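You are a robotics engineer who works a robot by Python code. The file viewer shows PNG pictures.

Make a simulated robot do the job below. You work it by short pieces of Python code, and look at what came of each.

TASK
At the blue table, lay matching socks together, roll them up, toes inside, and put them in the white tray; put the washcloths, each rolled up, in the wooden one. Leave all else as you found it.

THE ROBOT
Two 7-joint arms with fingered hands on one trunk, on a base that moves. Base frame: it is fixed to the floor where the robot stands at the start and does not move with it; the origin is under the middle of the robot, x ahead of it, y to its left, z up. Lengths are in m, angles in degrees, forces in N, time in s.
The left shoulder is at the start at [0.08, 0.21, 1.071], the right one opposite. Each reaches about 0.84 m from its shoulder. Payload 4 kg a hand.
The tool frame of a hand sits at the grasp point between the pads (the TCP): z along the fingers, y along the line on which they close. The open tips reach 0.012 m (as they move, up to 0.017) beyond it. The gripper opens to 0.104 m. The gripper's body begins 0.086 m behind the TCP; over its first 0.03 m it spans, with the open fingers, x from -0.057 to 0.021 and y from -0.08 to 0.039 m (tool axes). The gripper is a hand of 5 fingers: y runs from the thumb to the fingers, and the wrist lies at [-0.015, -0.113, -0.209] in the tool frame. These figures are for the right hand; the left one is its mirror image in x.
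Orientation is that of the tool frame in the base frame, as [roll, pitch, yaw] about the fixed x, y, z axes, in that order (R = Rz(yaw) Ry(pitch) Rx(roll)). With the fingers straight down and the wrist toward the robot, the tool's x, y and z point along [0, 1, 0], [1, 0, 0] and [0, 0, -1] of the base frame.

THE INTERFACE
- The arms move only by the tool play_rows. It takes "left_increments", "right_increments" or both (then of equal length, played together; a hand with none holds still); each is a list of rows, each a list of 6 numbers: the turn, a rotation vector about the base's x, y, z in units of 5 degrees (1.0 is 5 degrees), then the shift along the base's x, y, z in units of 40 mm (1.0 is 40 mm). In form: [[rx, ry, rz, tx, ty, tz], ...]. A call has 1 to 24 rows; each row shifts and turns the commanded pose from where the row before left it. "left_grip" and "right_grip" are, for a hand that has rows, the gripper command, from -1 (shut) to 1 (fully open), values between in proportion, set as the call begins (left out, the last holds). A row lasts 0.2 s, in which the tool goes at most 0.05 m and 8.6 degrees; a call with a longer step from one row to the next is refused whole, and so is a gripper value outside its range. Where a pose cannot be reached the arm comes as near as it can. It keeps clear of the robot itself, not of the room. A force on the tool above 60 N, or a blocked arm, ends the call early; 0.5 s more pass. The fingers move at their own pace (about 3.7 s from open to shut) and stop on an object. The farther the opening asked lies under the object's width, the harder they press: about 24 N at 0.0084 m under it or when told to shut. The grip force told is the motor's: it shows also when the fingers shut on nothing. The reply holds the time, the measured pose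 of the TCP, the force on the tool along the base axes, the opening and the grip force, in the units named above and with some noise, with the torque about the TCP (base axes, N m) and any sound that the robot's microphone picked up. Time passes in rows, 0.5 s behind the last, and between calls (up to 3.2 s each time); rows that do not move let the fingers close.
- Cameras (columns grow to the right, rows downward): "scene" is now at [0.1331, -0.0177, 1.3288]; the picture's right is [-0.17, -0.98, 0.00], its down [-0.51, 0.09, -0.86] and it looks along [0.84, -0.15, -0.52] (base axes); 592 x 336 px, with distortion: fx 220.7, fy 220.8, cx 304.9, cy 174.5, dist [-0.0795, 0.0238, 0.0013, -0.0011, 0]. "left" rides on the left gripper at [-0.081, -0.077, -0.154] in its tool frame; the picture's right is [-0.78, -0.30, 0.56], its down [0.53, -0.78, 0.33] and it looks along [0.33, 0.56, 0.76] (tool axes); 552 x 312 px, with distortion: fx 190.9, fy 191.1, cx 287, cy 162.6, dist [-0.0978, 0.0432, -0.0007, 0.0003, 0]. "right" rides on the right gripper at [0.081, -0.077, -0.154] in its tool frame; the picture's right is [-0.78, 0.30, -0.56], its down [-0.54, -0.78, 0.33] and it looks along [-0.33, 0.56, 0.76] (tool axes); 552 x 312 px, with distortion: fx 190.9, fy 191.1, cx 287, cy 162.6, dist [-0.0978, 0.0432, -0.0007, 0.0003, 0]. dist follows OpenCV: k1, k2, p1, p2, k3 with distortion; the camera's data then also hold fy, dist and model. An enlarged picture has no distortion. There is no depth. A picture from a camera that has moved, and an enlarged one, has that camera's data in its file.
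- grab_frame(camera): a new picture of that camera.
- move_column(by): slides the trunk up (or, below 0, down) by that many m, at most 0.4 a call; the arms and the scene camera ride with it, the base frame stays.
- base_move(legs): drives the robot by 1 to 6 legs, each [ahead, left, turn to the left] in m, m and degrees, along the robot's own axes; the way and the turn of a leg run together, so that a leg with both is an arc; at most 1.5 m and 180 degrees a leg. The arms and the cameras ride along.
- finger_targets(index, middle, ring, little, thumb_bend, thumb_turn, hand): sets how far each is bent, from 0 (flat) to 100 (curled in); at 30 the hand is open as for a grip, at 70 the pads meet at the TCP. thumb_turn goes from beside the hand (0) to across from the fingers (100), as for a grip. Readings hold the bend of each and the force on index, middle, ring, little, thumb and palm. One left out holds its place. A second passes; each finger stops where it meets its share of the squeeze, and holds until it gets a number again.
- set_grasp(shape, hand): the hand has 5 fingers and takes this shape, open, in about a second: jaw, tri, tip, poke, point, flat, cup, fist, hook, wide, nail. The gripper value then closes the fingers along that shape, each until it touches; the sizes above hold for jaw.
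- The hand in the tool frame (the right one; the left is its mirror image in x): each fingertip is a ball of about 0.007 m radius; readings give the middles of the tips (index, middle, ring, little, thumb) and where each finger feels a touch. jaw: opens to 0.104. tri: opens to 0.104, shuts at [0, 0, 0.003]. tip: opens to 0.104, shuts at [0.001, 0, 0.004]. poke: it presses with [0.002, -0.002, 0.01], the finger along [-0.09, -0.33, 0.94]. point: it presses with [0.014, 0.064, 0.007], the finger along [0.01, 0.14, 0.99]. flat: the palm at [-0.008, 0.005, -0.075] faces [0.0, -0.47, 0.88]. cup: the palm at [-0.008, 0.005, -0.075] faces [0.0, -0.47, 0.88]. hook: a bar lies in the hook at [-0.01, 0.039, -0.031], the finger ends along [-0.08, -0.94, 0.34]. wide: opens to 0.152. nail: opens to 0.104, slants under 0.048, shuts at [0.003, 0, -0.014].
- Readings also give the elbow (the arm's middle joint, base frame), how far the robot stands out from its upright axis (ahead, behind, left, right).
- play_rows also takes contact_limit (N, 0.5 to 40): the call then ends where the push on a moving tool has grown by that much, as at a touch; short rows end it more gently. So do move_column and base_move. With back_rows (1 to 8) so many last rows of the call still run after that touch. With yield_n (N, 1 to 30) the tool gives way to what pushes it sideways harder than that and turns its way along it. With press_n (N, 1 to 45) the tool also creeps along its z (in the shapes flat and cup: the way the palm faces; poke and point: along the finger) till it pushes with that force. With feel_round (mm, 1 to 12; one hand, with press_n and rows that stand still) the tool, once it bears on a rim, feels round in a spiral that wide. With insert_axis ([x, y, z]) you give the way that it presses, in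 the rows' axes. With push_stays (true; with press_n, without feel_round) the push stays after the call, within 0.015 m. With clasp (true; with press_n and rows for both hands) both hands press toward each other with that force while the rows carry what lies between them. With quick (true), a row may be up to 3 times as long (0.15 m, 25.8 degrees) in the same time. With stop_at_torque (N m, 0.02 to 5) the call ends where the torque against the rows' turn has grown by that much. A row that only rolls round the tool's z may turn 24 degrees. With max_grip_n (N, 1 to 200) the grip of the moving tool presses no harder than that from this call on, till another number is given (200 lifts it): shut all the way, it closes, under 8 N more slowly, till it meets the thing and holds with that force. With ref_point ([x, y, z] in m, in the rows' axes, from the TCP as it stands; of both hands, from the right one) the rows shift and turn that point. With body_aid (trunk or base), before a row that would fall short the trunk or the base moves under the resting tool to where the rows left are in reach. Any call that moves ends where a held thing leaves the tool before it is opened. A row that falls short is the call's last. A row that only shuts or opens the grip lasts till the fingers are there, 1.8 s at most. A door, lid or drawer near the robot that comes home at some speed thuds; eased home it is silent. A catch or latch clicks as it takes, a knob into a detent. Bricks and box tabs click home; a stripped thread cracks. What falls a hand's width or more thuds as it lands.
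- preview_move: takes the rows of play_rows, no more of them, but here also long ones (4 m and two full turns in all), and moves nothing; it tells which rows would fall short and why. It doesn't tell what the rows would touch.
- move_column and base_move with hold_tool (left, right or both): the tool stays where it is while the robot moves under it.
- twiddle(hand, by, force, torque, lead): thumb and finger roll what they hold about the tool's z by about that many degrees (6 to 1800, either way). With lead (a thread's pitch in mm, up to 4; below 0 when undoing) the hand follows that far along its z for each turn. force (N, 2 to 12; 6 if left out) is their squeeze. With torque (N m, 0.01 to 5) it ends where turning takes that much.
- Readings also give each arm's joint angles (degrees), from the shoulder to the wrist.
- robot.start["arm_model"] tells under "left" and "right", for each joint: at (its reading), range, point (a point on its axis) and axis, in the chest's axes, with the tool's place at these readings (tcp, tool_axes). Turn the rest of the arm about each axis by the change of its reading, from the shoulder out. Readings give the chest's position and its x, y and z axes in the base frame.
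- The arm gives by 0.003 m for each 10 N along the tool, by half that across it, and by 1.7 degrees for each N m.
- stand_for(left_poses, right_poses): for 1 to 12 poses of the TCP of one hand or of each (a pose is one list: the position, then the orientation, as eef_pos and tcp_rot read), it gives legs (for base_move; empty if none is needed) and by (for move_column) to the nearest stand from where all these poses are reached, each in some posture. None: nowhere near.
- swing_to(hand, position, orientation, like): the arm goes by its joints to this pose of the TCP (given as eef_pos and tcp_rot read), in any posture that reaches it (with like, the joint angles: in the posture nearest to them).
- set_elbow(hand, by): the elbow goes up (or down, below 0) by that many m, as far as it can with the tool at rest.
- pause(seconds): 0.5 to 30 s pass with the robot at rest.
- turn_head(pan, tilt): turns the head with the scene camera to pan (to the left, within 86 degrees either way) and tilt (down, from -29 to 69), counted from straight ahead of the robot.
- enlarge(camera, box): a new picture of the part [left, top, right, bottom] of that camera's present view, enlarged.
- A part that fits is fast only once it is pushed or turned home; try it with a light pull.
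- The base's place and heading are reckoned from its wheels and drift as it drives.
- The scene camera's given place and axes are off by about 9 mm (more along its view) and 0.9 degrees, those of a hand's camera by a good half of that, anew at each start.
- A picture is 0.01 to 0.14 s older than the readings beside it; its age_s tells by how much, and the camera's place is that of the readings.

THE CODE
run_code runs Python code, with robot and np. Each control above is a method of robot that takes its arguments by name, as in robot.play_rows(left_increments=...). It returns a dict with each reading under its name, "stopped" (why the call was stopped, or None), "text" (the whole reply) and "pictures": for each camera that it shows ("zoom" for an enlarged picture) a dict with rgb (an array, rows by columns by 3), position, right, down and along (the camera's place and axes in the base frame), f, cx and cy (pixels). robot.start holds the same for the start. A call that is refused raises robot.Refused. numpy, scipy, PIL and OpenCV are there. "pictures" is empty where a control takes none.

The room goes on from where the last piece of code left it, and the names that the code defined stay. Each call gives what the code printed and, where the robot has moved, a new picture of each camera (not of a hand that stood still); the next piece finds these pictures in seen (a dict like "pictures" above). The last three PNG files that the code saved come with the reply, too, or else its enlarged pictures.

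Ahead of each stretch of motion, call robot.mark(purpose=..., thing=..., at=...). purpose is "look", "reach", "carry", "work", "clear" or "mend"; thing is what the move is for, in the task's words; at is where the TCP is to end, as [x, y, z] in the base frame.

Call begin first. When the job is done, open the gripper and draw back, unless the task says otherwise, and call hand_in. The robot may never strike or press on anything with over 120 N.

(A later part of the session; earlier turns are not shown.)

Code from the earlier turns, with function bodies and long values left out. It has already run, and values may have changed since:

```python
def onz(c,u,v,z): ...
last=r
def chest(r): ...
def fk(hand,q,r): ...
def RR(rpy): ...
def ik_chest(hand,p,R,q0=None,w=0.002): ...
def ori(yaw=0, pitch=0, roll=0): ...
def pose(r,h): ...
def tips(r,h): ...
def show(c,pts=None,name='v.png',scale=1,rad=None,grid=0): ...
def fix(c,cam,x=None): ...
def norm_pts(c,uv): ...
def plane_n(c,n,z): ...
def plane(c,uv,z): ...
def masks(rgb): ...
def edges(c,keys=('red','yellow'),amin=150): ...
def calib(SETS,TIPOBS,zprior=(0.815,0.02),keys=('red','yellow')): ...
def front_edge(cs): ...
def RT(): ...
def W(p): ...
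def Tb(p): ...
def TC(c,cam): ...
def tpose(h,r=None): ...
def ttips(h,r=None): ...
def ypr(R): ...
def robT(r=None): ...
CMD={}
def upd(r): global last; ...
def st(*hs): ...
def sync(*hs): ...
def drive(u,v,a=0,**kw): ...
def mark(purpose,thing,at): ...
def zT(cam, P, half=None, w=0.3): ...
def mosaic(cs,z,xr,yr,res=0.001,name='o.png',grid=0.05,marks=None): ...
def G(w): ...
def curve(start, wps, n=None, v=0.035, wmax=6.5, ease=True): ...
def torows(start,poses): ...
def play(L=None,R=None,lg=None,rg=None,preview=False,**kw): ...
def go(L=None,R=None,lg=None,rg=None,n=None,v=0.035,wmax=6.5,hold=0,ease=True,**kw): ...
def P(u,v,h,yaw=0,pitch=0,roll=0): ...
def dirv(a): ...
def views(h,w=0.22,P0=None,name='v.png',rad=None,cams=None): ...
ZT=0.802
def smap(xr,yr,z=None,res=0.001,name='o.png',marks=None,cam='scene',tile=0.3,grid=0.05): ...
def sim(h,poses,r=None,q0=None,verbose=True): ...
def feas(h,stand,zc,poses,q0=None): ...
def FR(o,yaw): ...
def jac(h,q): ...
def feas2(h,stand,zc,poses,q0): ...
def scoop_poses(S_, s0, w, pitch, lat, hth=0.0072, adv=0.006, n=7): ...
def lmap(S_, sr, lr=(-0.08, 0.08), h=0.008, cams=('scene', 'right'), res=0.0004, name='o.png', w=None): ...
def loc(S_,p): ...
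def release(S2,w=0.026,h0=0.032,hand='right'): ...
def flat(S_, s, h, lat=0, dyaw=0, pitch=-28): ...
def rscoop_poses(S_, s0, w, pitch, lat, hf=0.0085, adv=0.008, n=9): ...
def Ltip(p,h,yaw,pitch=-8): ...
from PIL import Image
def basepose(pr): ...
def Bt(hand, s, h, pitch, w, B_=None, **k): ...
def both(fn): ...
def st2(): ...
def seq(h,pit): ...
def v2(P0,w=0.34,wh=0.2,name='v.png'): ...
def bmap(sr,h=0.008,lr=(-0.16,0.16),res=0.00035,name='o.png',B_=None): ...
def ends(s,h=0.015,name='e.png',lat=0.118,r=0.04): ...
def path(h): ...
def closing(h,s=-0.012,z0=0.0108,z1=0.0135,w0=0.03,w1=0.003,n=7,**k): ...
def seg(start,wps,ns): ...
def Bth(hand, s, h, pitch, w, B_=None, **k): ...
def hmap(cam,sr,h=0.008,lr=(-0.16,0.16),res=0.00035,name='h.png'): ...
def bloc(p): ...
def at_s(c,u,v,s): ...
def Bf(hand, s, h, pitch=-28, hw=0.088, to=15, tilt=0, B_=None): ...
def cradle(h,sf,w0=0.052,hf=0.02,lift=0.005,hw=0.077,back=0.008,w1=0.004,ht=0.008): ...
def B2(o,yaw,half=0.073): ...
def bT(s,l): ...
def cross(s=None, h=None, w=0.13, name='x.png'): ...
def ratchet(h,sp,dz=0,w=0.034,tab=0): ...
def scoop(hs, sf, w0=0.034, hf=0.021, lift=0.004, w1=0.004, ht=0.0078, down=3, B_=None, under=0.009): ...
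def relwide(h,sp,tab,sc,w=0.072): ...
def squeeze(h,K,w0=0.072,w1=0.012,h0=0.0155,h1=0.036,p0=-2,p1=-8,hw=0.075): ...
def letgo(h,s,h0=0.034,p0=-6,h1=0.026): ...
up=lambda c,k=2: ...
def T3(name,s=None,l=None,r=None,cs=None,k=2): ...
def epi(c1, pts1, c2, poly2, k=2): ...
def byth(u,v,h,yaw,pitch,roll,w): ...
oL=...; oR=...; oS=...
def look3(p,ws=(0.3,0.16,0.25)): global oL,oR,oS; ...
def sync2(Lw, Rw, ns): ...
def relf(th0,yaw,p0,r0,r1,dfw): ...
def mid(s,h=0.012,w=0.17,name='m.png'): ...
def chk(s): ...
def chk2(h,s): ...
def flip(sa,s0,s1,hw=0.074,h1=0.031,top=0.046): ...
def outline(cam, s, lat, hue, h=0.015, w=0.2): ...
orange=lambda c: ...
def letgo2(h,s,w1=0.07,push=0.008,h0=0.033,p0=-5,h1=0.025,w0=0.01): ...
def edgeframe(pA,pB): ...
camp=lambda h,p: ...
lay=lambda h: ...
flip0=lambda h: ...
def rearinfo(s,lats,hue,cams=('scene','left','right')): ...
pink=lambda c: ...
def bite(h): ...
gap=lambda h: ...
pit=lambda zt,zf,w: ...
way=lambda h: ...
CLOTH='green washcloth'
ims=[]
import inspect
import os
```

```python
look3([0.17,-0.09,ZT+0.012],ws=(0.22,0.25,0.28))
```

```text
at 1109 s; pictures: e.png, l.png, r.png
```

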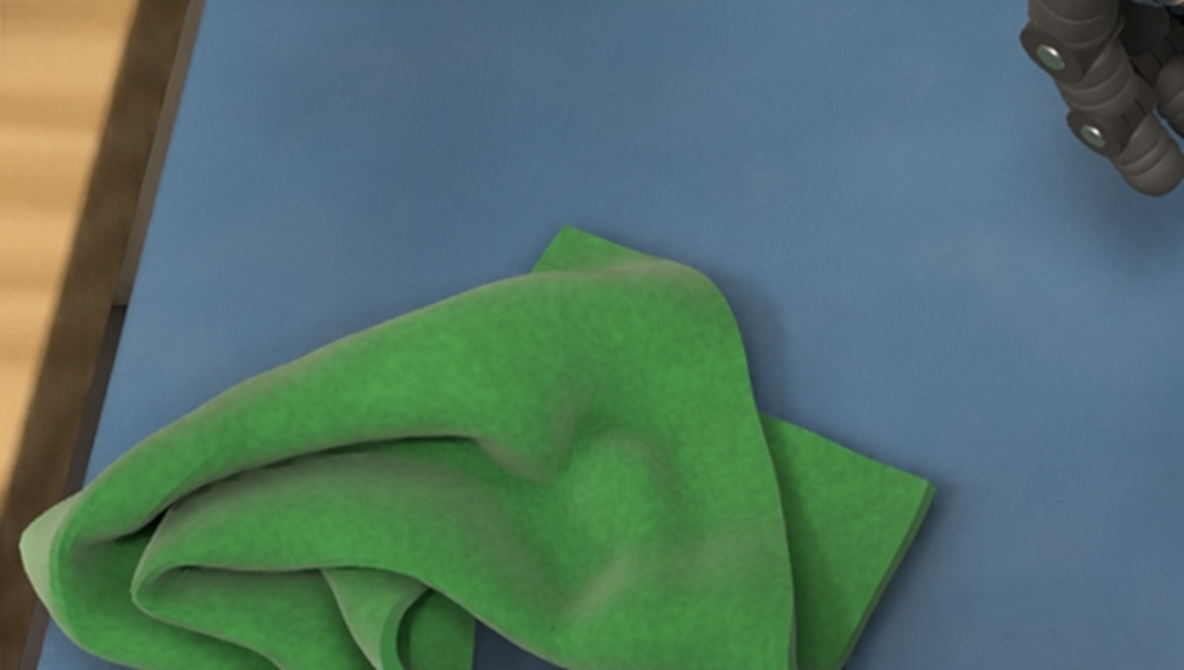

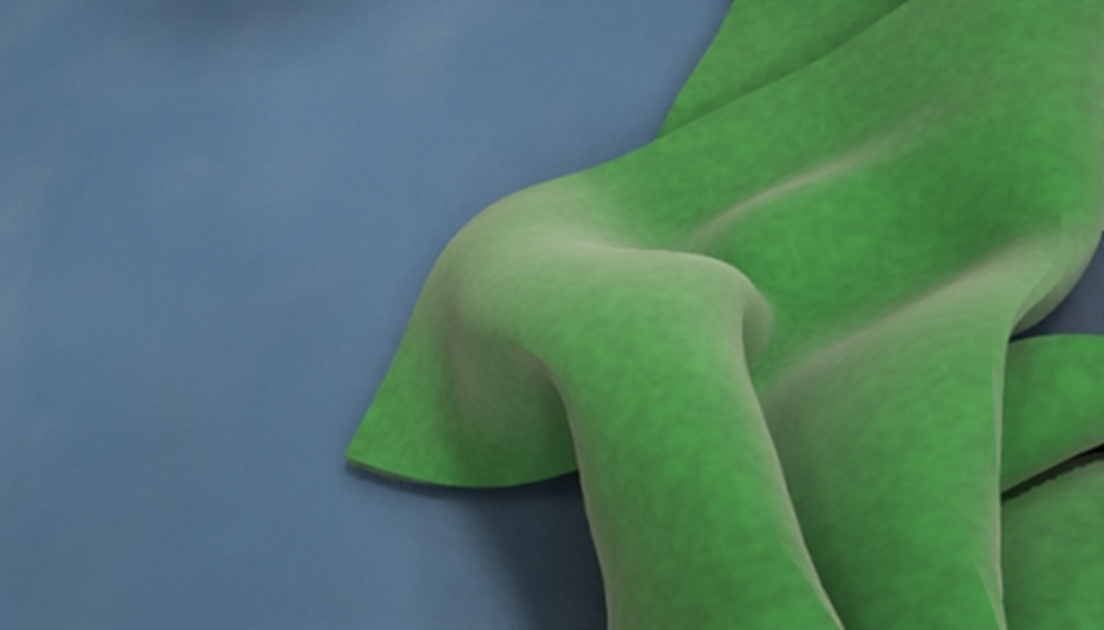

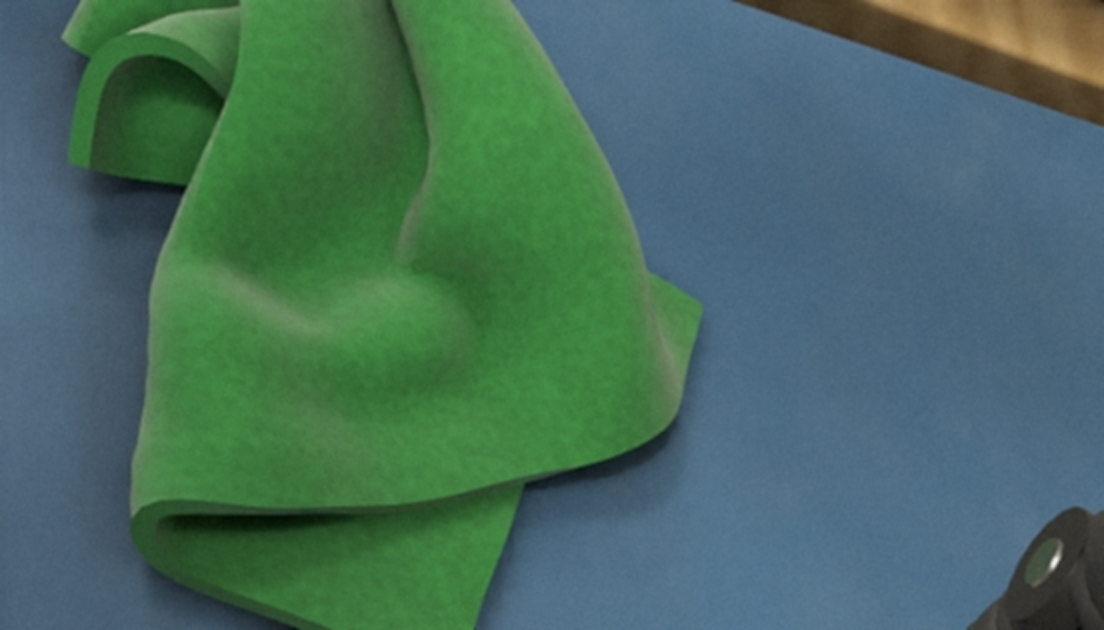

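```python
import linecache
ims=[]
for cs in ([oS],[oL],[oR]):
    ims.append(mosaic(cs,ZT+0.004,(0.12,0.24),(-0.16,-0.02),0.0003,None,0.02))
Image.fromarray(np.hstack(ims)).save('o.png')
T3('B',(567,226),(347,457),(702,305))
print(np.round(ttips('right')-[0,0,ZT],4));print(CMD['right'][0]-[0,0,ZT])
print(robT())
```

```text
B (array([ 0.2121, -0.0654,  0.8068]), [0.0011, 0.0016, 0.001])
[[ 0.1551 -0.2537  0.1468]
 [ 0.1695 -0.2613  0.1468]
 [ 0.185  -0.2692  0.151 ]
 [ 0.1993 -0.2746  0.1631]
 [ 0.1376 -0.2976  0.1478]]
[ 0.15 -0.28  0.15]
[-0.2554 -0.3535  6.6   ]
at 1109 s; pictures: o.png
```

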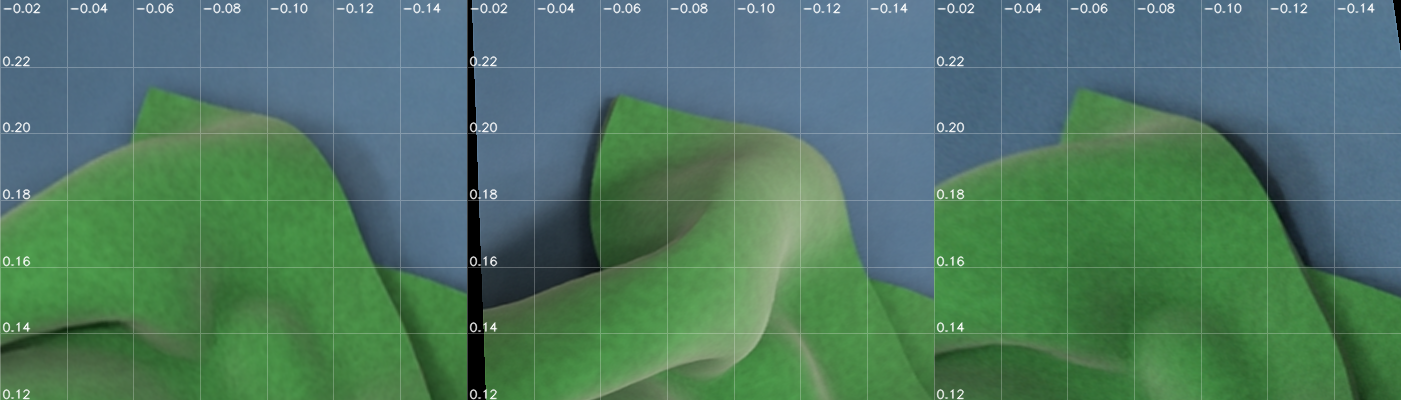

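```python
def byf(u,v,h,yaw,pitch,roll,w,hand='right'):
    R=ori(yaw,pitch,roll);k=1 if hand=='right' else -1
    return (np.array([u,v,ZT+h])-R@np.array([-0.0025*k,(w+0.015)/2,0.004]),R)
w=0.012
Rw=[byf(0.2,-0.15,0.11,45,6,2,w),byf(0.204,-0.078,0.05,35,12,2,w),byf(0.197,-0.075,0.02,33,12,2,w),byf(0.195,-0.075,0.0095,33,12,2,w)]
r=go(R=Rw,preview=True)
o=sim('right',Rw+[byf(0.3,-0.23,0.008,10,10,2,w),byf(0.41,-0.385,0.008,-15,5,2,w)])
if 'every row is in reach' in r['text']:
    mark('reach',CLOTH,Rw[-1][0]);go(R=Rw,rg=G(w),v=0.028);st2()
    print(np.round(ttips('right')-[0,0,ZT],4))
    look3([0.19,-0.08,ZT+0.01],(0.25,0.2,0.2))
```

```text
every row is in reach
right fingertips at the last pose, as now bent (base frame): [[0.81, -0.087, 0.81], [0.821, -0.1, 0.81], [0.834, -0.111, 0.813], [0.847, -0.12, 0.824], [0.78, -0.122, 0.821]]
right [ 0.189 -0.158  0.917] [45.  6.  2.] err 0.0001 0.0 elb [ 0.15 -0.53  1.21] wr [ 0.14 -0.24  1.14] [  -1   92 -105   80   70  -53   54]
right [ 0.193 -0.083  0.859] [35. 12.  2.] err 0.0002 0.0 elb [ 0.12 -0.43  1.17] wr [ 0.15 -0.14  1.09] [ -21   83 -105   52   74  -56   55]
right [ 0.185 -0.08   0.829] [33. 12.  2.] err 0.0 0.0 elb [ 0.11 -0.42  1.15] wr [ 0.14 -0.14  1.06] [ -23   80 -106   50   72  -54   58]
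right [ 0.183 -0.08   0.818] [33. 12.  2.] err 0.0 0.0 elb [ 0.11 -0.42  1.15] wr [ 0.14 -0.14  1.05] [ -24   79 -107   49   71  -54   59]
right [ 0.287 -0.23   0.816] [10. 10.  2.] err 0.0001 0.0 elb [ 0.15 -0.53  1.16] wr [ 0.22 -0.26  1.04] [  -1   81 -112   63   64  -55   76]
right [ 0.398 -0.379  0.815] [-15.   5.   2.] err 0.0 0.0 elb [ 0.14 -0.6   1.16] wr [ 0.3  -0.38  1.03] [  12   81 -114   56   61  -54   84]
left p [0.1698 0.1005 0.9719] ypr [-50.1   0.    0. ] w 0.0309 gf 0.1 F [0.8, -1.3, 0.2] ff [0.0, 0.0, 0.1, 0.0, 0.0, 0.1] elb [-0.15  0.12  1.04] q [68, 61, -50, 76, 82, -99, -60] tipz [0.166  0.1659 0.1698 0.1815 0.1676]
right p [ 0.1827 -0.079   0.8189] ypr [33. 12.  2.] w 0.0127 gf 0.2 F [-1.1, 1.1, 1.0] ff [0.1, 0.0, 0.0, 0.0, 0.0, 0.0] elb [ 0.11 -0.42  1.15] q [-24, 80, -108, 50, 72, -53, 60] tipz [0.0102 0.0097 0.0132 0.0236 0.0164]
[[ 0.189  -0.067   0.0102]
 [ 0.199  -0.081   0.0097]
 [ 0.2096 -0.0955  0.0132]
 [ 0.2217 -0.1057  0.0236]
 [ 0.1709 -0.0865  0.0164]]
at 1113 s; pictures: scene, right, e.png, l.png, r.png
```

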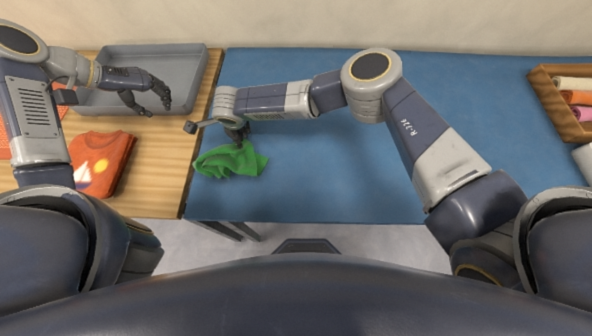

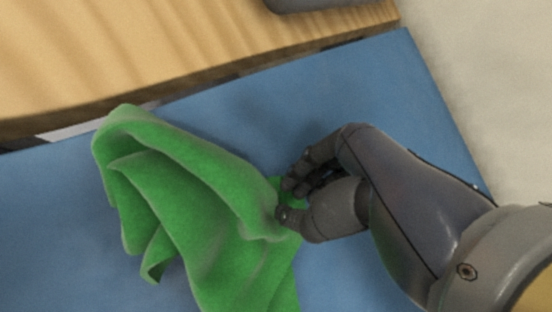

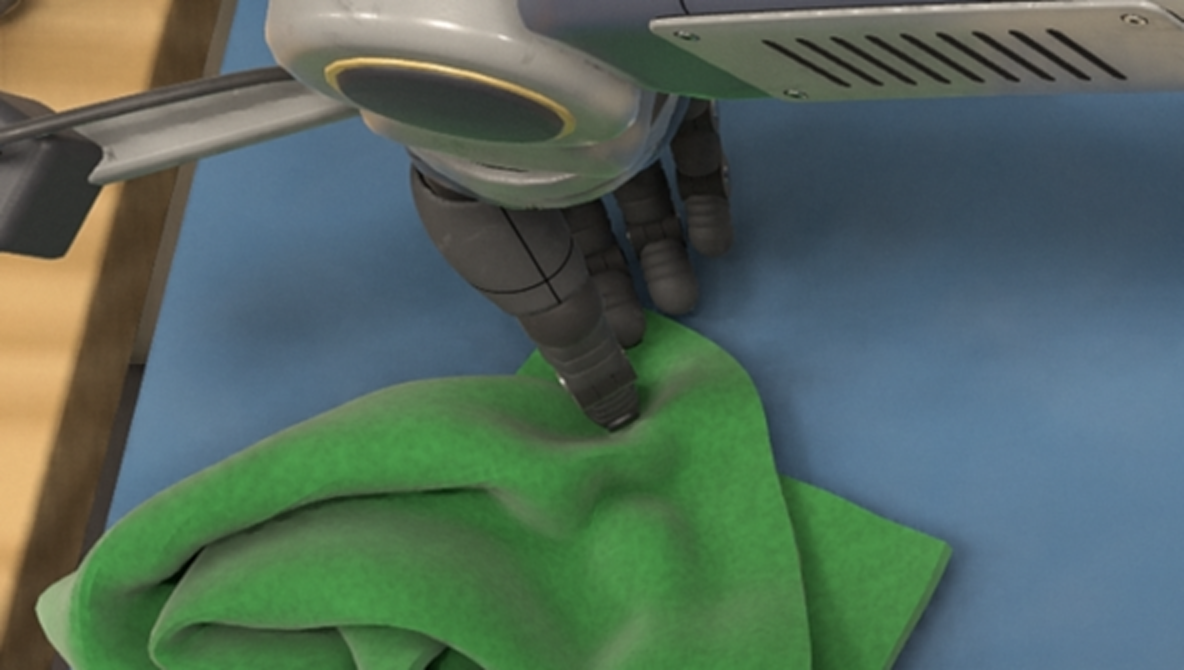

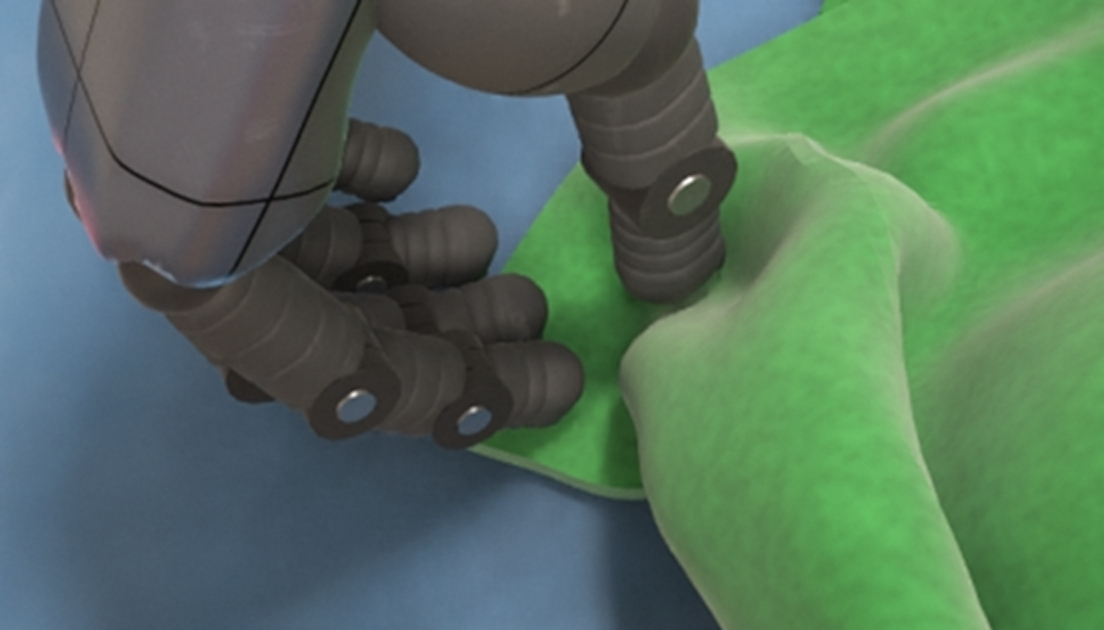

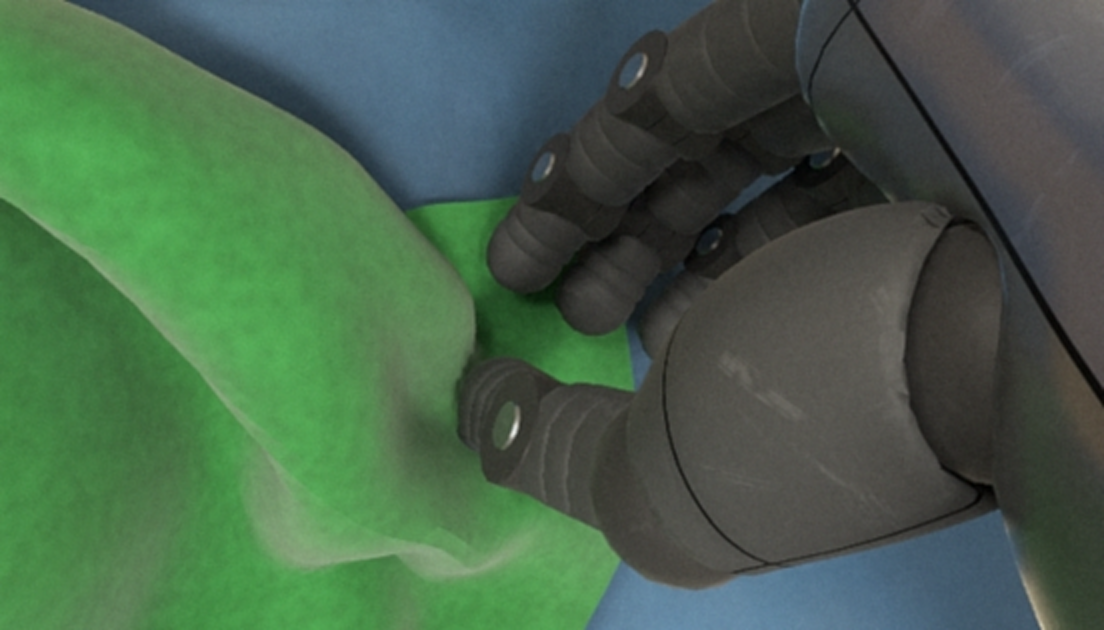

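```python
end=byf(0.41,-0.385,0.0068,-15,10,1,w)
mark('work',CLOTH,end[0])
p0=byf(0.195,-0.075,0.0066,33,12,1,w)
play(R=[p0]);st('right')
if max(last['right_finger forces'][:2]) if 'right_finger forces' in last else True:
    pass
print([k for k in last if k.startswith('right')])
```

```text
right p [ 0.1832 -0.0788  0.8173] ypr [32.8 11.9  1.3] w 0.0127 gf 0.0 F [-1.3, 0.8, 3.4] ff [0.0, 0.1, 0.1, 0.0, 0.0, 0.0] elb [ 0.11 -0.42  1.15] q [-24, 80, -108, 49, 71, -54, 60] tipz [0.0095 0.0098 0.012  0.0226 0.0148]
['right_eef_pos', 'right_tcp_rot', 'right_wrist_force', 'right_moment', 'right_gripper_width', 'right_grip_force', 'right_shape', 'right_bend', 'right_finger forces', 'right_fingertips', 'right_joint angles', 'right_elbow', "right joints allow a turn about the tool's z of"]
at 1113 s; pictures: scene
```

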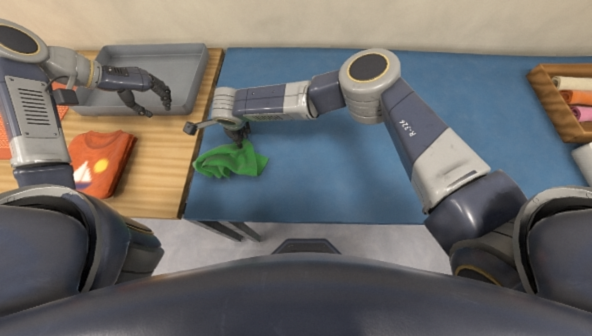

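```python
mark('work',CLOTH,end[0])
way=[byf(0.225,-0.10,0.0066,28,12,1,w),byf(0.31,-0.225,0.0068,6,11,1,w),byf(0.41,-0.385,0.0068,-15,10,1,w)]
go(R=way,v=0.022);st2()
cs=smap((-0.05,0.55),(-0.55,0.12),res=0.001,name='o.png')
Image.fromarray(up(zT('left',[0.3,-0.25,ZT+0.01],w=0.55))).save('l.png')
Image.fromarray(up(zT('right',[0.35,-0.30,ZT+0.01],w=0.45))).save('r.png')
```

```text
left p [0.1697 0.1005 0.972 ] ypr [-50.1   0.    0. ] w 0.0309 gf 0.0 F [-0.1, -0.9, -1.0] ff [0.1, 0.1, 0.0, 0.1, 0.0, 0.0] elb [-0.15  0.12  1.04] q [68, 61, -50, 76, 82, -99, -60] tipz [0.1661 0.166  0.1699 0.1816 0.1677]
right p [ 0.3984 -0.3788  0.8174] ypr [-15.1  10.2   0.8] w 0.0127 gf 0.1 F [-1.8, 1.8, 4.5] ff [0.0, 0.0, 0.0, 0.1, 0.0, 0.1] elb [ 0.14 -0.59  1.16] q [11, 81, -112, 51, 69, -56, 76] tipz [0.0094 0.0086 0.0127 0.0236 0.0145]
at 1118 s; pictures: scene, right, o.png, l.png, r.png
```

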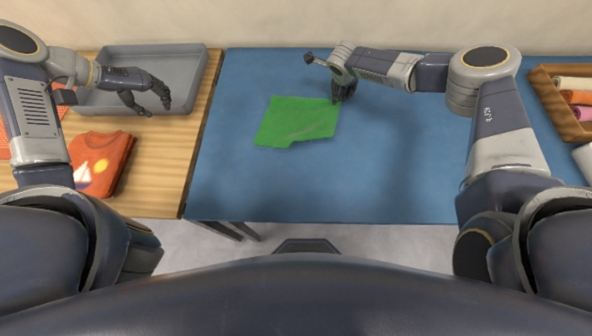

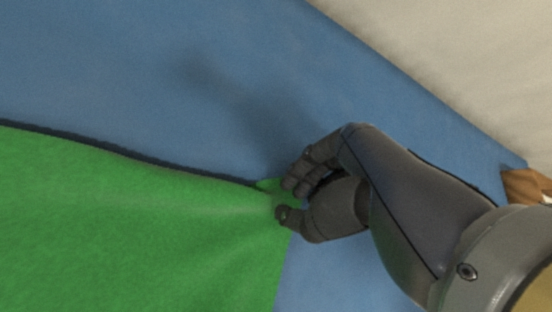

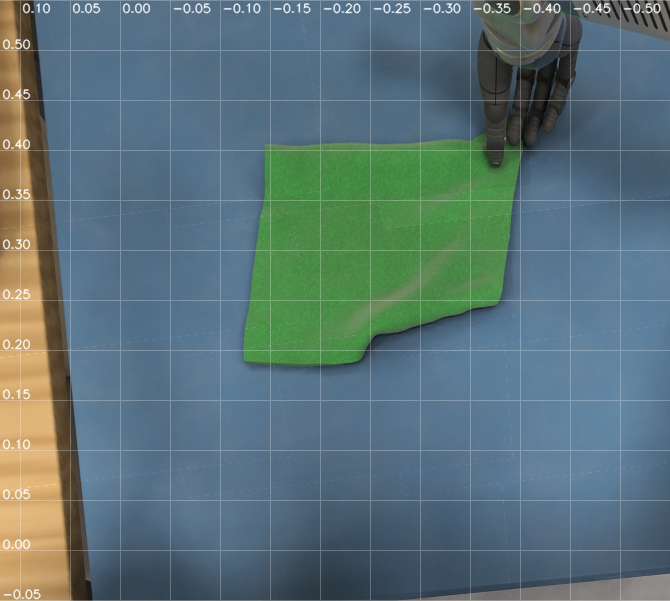

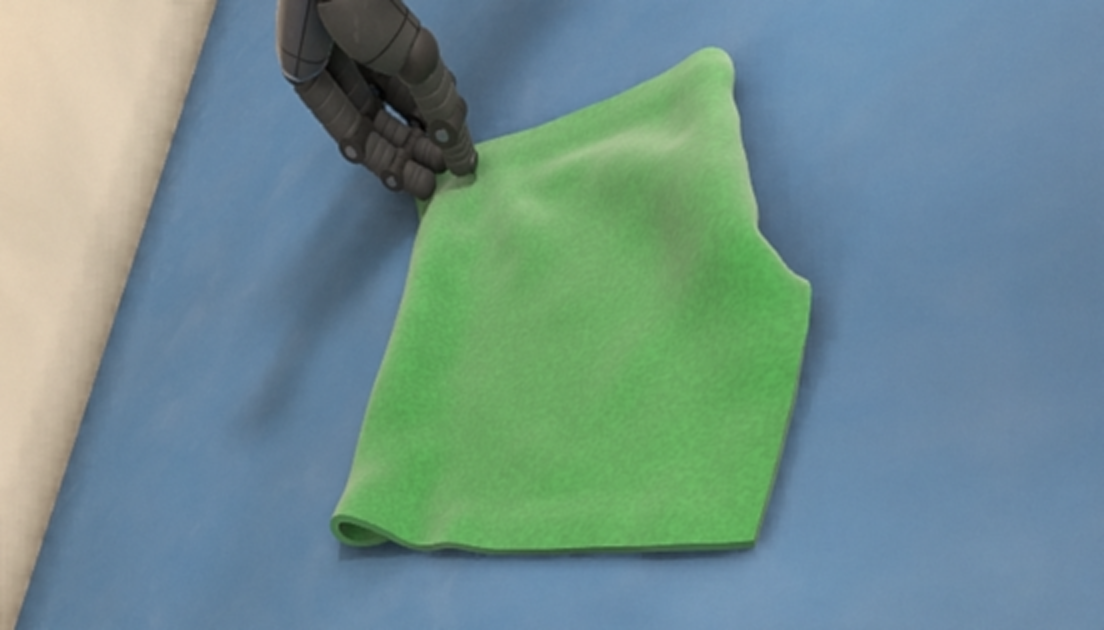

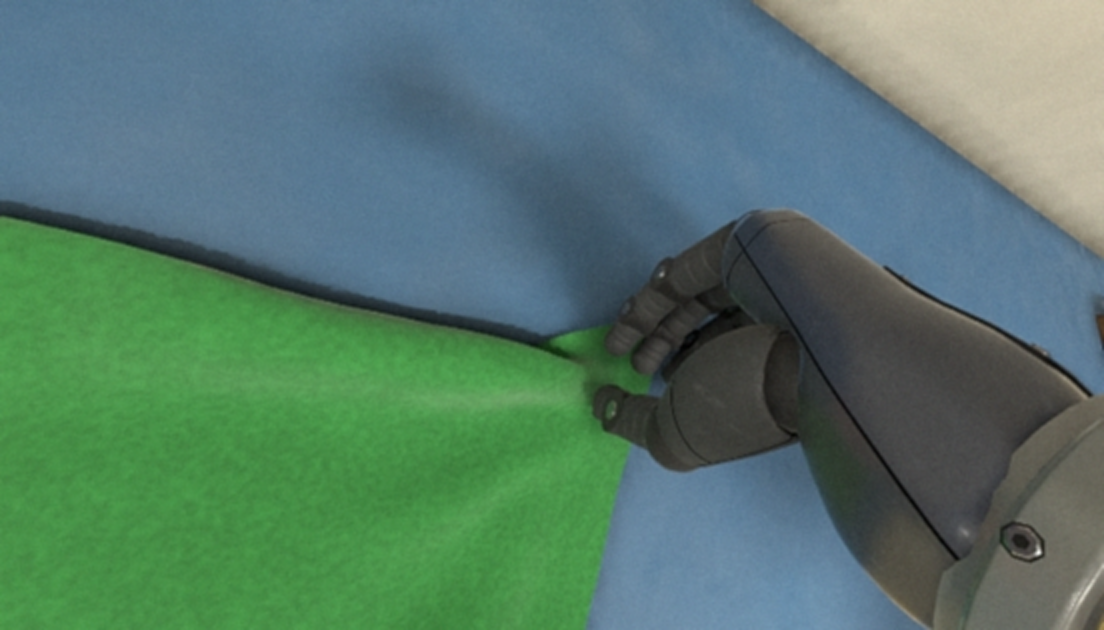

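```python
oS=zT('scene',[0.39,-0.2,ZT+0.01],w=0.2);oL=zT('left',[0.38,-0.17,ZT+0.01],w=0.16);oR=zT('right',[0.39,-0.27,ZT+0.01],w=0.3)
Image.fromarray(up(oS)).save('e.png');Image.fromarray(up(oL)).save('l.png');Image.fromarray(up(oR)).save('r.png')
for c in (oS,oL,oR): print(np.round(c['position']-[0,0,ZT],3))
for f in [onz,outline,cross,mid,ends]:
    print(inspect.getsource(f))
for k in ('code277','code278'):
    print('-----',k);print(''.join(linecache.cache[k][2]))
```

```text
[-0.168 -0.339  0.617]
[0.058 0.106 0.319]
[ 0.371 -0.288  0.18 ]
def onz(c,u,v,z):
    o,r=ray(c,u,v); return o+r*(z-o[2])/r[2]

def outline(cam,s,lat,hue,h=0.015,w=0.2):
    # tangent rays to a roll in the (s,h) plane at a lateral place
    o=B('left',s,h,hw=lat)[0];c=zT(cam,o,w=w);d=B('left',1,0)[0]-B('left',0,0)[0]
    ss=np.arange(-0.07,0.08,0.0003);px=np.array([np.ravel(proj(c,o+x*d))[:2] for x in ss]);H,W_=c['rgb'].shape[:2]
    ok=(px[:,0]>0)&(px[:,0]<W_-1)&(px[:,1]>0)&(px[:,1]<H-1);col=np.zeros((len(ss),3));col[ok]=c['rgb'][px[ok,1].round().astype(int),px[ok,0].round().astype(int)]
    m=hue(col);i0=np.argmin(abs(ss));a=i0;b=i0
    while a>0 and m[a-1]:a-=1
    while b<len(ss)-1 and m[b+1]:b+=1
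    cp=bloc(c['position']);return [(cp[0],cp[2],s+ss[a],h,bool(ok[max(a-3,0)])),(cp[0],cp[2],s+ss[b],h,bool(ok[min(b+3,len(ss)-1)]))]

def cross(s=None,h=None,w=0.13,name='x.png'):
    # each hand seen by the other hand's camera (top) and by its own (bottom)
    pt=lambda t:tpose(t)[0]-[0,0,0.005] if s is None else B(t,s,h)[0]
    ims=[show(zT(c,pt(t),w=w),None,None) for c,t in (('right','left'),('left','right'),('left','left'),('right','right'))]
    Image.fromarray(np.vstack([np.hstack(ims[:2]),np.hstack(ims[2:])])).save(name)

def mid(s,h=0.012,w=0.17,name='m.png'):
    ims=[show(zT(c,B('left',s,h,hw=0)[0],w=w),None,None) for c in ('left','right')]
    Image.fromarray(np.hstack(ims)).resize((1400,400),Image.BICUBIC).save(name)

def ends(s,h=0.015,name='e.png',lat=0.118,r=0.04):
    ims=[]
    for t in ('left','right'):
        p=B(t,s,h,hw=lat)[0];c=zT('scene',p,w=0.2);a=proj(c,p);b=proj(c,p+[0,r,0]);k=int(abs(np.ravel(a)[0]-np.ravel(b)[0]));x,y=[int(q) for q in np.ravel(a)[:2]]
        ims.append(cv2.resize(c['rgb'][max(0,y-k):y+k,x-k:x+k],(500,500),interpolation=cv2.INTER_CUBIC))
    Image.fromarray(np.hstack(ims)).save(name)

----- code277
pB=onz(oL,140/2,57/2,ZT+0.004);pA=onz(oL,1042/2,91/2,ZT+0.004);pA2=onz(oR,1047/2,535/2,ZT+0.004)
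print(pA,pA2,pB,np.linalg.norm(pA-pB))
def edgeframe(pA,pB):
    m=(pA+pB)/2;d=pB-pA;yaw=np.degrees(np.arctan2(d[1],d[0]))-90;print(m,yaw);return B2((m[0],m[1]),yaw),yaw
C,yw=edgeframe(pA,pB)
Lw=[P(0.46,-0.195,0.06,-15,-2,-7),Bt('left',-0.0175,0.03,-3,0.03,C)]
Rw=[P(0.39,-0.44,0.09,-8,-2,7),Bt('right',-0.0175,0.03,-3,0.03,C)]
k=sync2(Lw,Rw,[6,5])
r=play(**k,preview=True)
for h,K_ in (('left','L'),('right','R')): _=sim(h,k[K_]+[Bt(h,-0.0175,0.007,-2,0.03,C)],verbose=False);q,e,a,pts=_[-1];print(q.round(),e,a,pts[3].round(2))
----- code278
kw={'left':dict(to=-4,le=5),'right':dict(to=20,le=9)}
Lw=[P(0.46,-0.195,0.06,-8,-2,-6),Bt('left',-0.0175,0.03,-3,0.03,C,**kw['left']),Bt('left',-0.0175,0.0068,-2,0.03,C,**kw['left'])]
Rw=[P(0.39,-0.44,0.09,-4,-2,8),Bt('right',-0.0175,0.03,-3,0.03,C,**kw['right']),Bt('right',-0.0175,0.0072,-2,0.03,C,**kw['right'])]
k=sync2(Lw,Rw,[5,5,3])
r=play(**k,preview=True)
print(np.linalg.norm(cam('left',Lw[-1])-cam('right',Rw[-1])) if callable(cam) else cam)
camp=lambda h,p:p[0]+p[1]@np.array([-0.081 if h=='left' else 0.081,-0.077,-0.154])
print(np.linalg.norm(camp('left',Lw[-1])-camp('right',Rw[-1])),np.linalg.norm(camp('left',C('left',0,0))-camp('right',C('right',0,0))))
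at 1118 s; pictures: e.png, l.png, r.png
```

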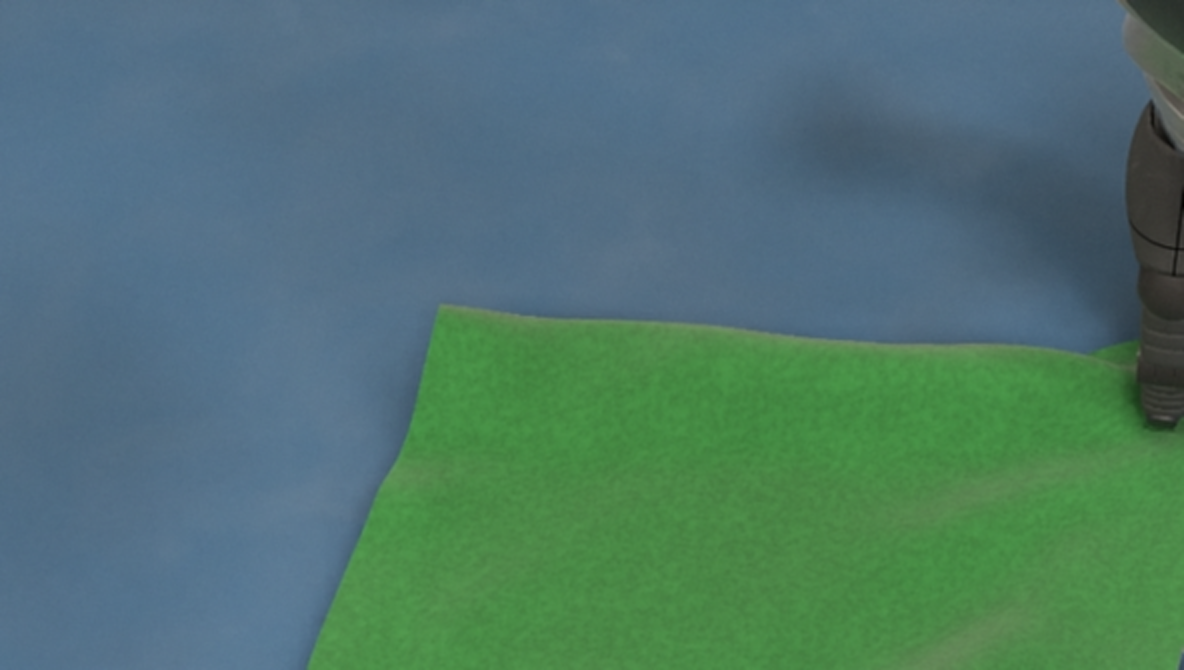

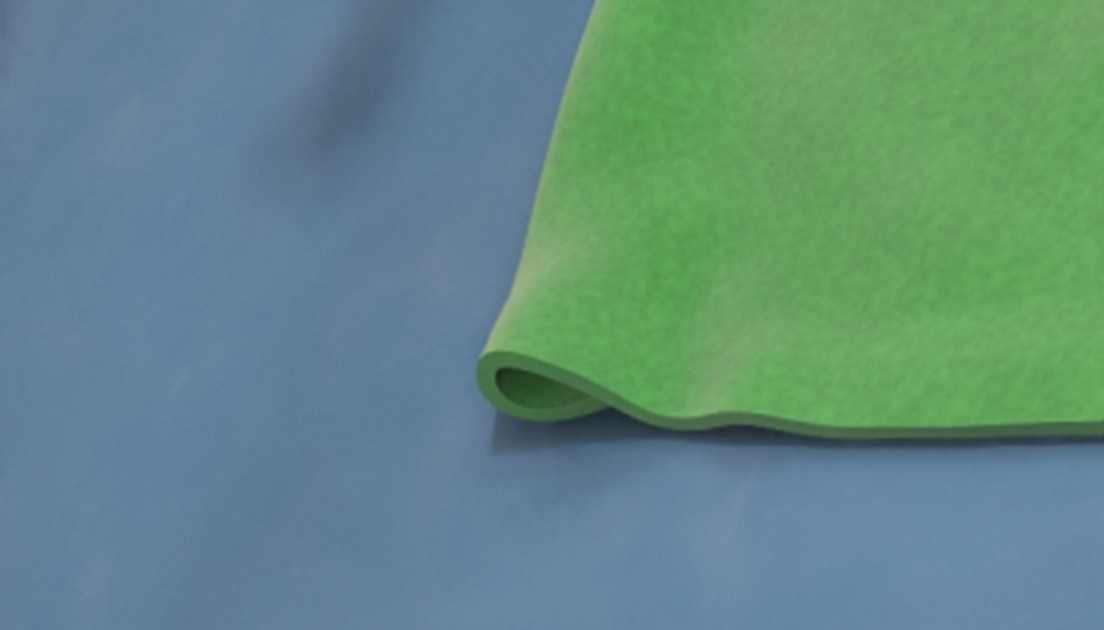

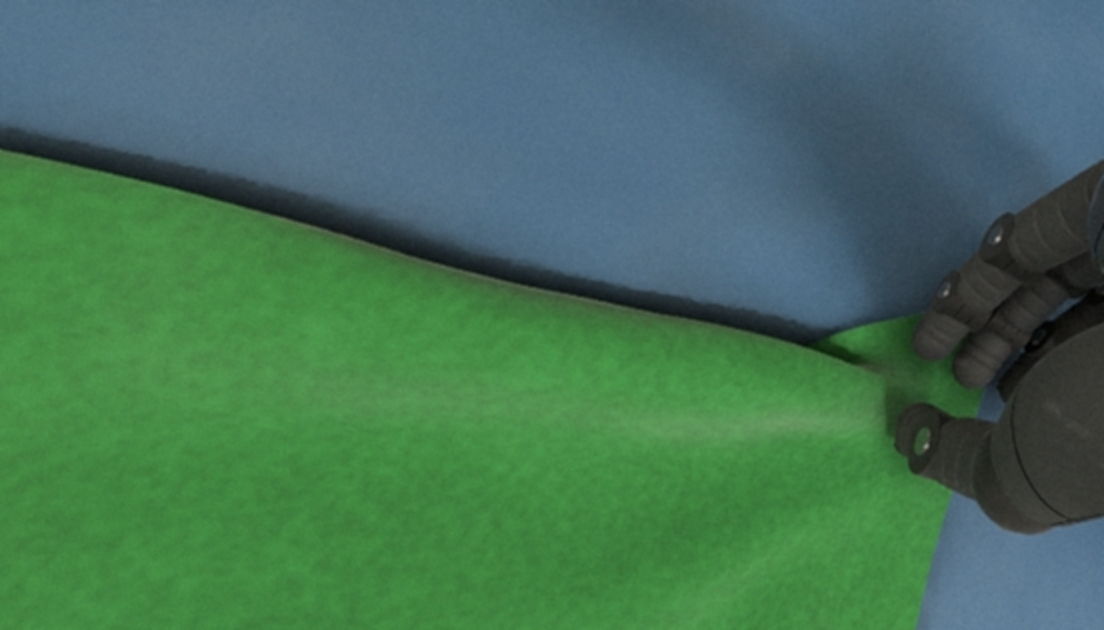

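```python
T3('fold top left',(441,305),(490,355))
T3('bump',(398,462),(735,414))
z=lambda c,u,v,h:np.round(onz(c,u/2,v/2,ZT+h)-[0,0,ZT],4)
print('L edge pts',z(oL,690,428,0.0),z(oL,850,438,0.0),z(oL,1100,433,0.0),z(oL,545,420,0.0),z(oL,610,408,0.0),z(oL,477,375,0.011))
print('R fold',[z(oR,u,v,0.011) for u,v in ((2,152),(150,185),(300,224),(450,268),(600,302),(750,332),(810,345))])
print('R corner',z(oR,815,342,0.004),z(oR,918,314,0.004),z(oR,978,415,0.004),z(oR,920,625,0.004))
print('S fold',[z(oS,u,v,0.016) for u,v in ((441,305),(540,317),(700,323),(860,342),(1000,346),(1090,355))])
c=zT('scene',[0.22,-0.25,ZT+0.01],w=0.33);Image.fromarray(up(c)).save('e.png');cN=c
mosaic([zT('right',[0.39,-0.27,ZT+0.01],w=0.7),oR],ZT+0.008,(0.25,0.46),(-0.43,-0.12),0.0003,'o.png',0.02);None
```

```text
fold top left (array([ 0.384 , -0.1521,  0.8266]), [0.0015, 0.0015])
bump (array([ 0.3341, -0.1449,  0.8068]), [0.0054, 0.0054])
L edge pts [ 0.3421 -0.1441  0.    ] [ 0.3001 -0.1361  0.    ] [ 0.2446 -0.1298  0.    ] [ 0.3848 -0.152   0.    ] [ 0.3664 -0.1525  0.    ] [ 0.3988 -0.1583  0.011 ]
R fold [array([ 0.3958, -0.1845,  0.011 ]), array([ 0.3968, -0.203 ,  0.011 ]), array([ 0.3967, -0.2253,  0.011 ]), array([ 0.3956, -0.2519,  0.011 ]), array([ 0.3967, -0.2827,  0.011 ]), array([ 0.399 , -0.3198,  0.011 ]), array([ 0.3998, -0.3371,  0.011 ])]
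R corner [ 0.4022 -0.3404  0.004 ] [ 0.4201 -0.3723  0.004 ] [ 0.3928 -0.4014  0.004 ] [ 0.329  -0.3921  0.004 ]
S fold [array([ 0.3941, -0.1489,  0.016 ]), array([ 0.393 , -0.1803,  0.016 ]), array([ 0.3964, -0.23  ,  0.016 ]), array([ 0.3946, -0.2801,  0.016 ]), array([ 0.3981, -0.3231,  0.016 ]), array([ 0.3978, -0.3509,  0.016 ])]
at 1118 s; pictures: e.png, o.png
```

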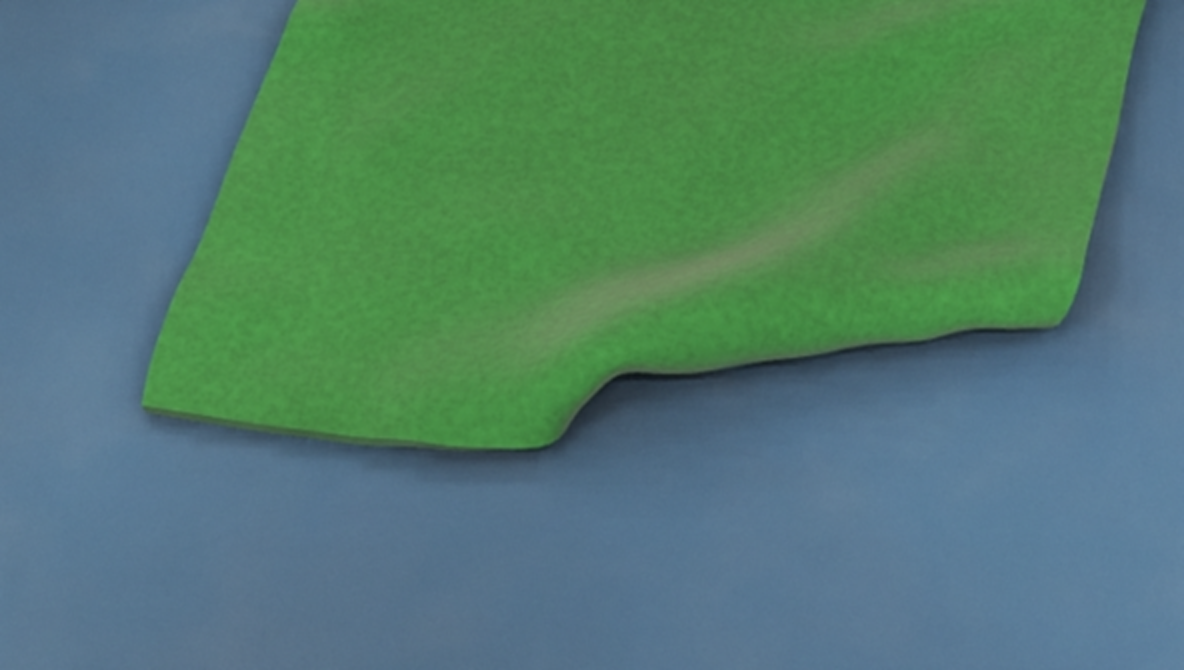

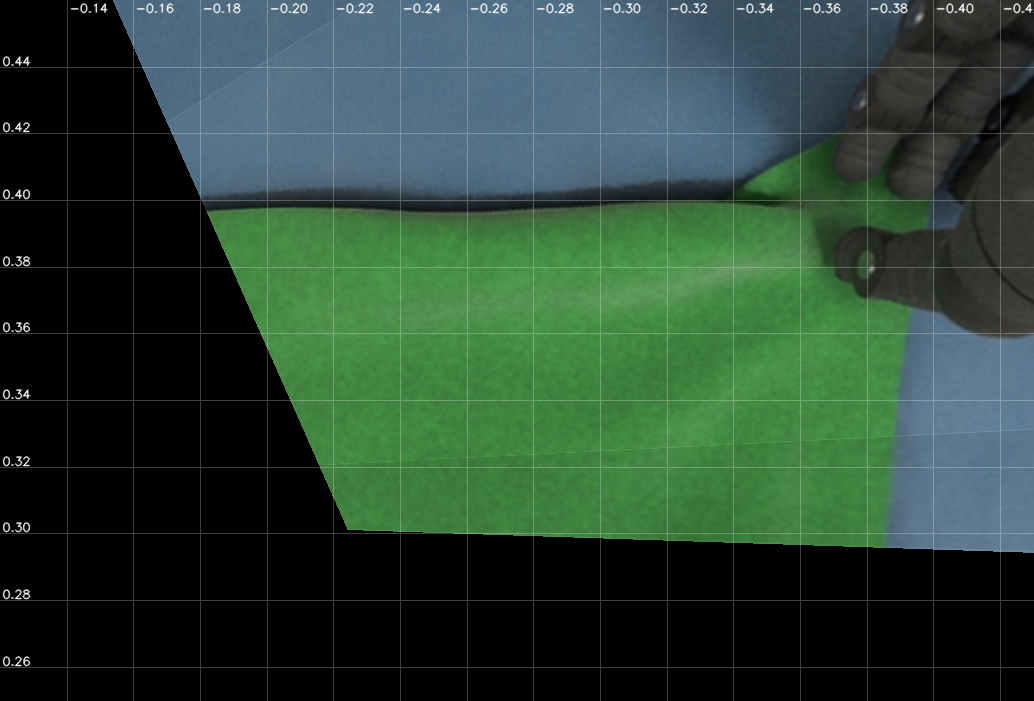

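```python
C=B2((0.397,-0.276),-1.5)
w=0.024
Lw=[P(0.27,-0.03,0.14,-35,-1,-3),P(0.365,-0.16,0.075,-18,-1,-6),Bt('left',0.012,0.04,0,w,C)]
Rw=[byf(0.412,-0.386,0.035,-12,8,2,0.015),P(0.395,-0.365,0.05,0,2,5),Bt('right',0.012,0.04,-2,w,C)]
k=sync2(Lw,Rw,[5,5,4])
r=play(**k,preview=True)
if 'every row is in reach' in r['text']:
    mark('reach',CLOTH,Rw[-1][0]);play(**k,lg=G(w),rg=G(w));st2()
    look3([0.39,-0.276,ZT+0.01],(0.32,0.34,0.34))
    ims=[mosaic([c],ZT+0.011,(0.33,0.45),(-0.43,-0.13),0.0003,None,0.02) for c in (oL,oR)]
    Image.fromarray(np.vstack(ims)).save('o.png')
    Image.fromarray(np.vstack([up(oL),up(oR)])).save('l.png');os.remove('r.png')
```

```text
every row is in reach
left fingertips at the last pose, as now bent (base frame): [[1.045, -0.204, 0.843], [1.046, -0.187, 0.841], [1.048, -0.17, 0.842], [1.051, -0.154, 0.852], [0.998, -0.196, 0.843]]
right fingertips at the last pose, as now bent (base frame): [[1.052, -0.331, 0.843], [1.056, -0.348, 0.841], [1.062, -0.364, 0.843], [1.068, -0.379, 0.854], [1.027, -0.345, 0.843]]
left p [ 0.3917 -0.2026  0.8456] ypr [-11.8   0.1  -7.4] w 0.0244 gf 0.0 F [-0.2, 0.2, 0.7] ff [0.1, 0.1, 0.1, 0.0, 0.0, 0.1] elb [ 0.01 -0.02  1.02] q [18, 55, -57, 57, 44, -56, 11] tipz [0.0397 0.0383 0.0398 0.0502 0.0404]
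right p [ 0.3876 -0.3481  0.8465] ypr [ 8.4 -2.   6.6] w 0.0251 gf 0.0 F [-1.2, 0.4, 0.8] ff [0.1, 0.1, 0.1, 0.1, 0.0, 0.0] elb [ 0.14 -0.64  1.18] q [20, 85, -116, 69, 54, -39, 76] tipz [0.0419 0.0394 0.0418 0.0522 0.0406]
at 1122 s; pictures: scene, right, left, e.png, o.png, l.png
```

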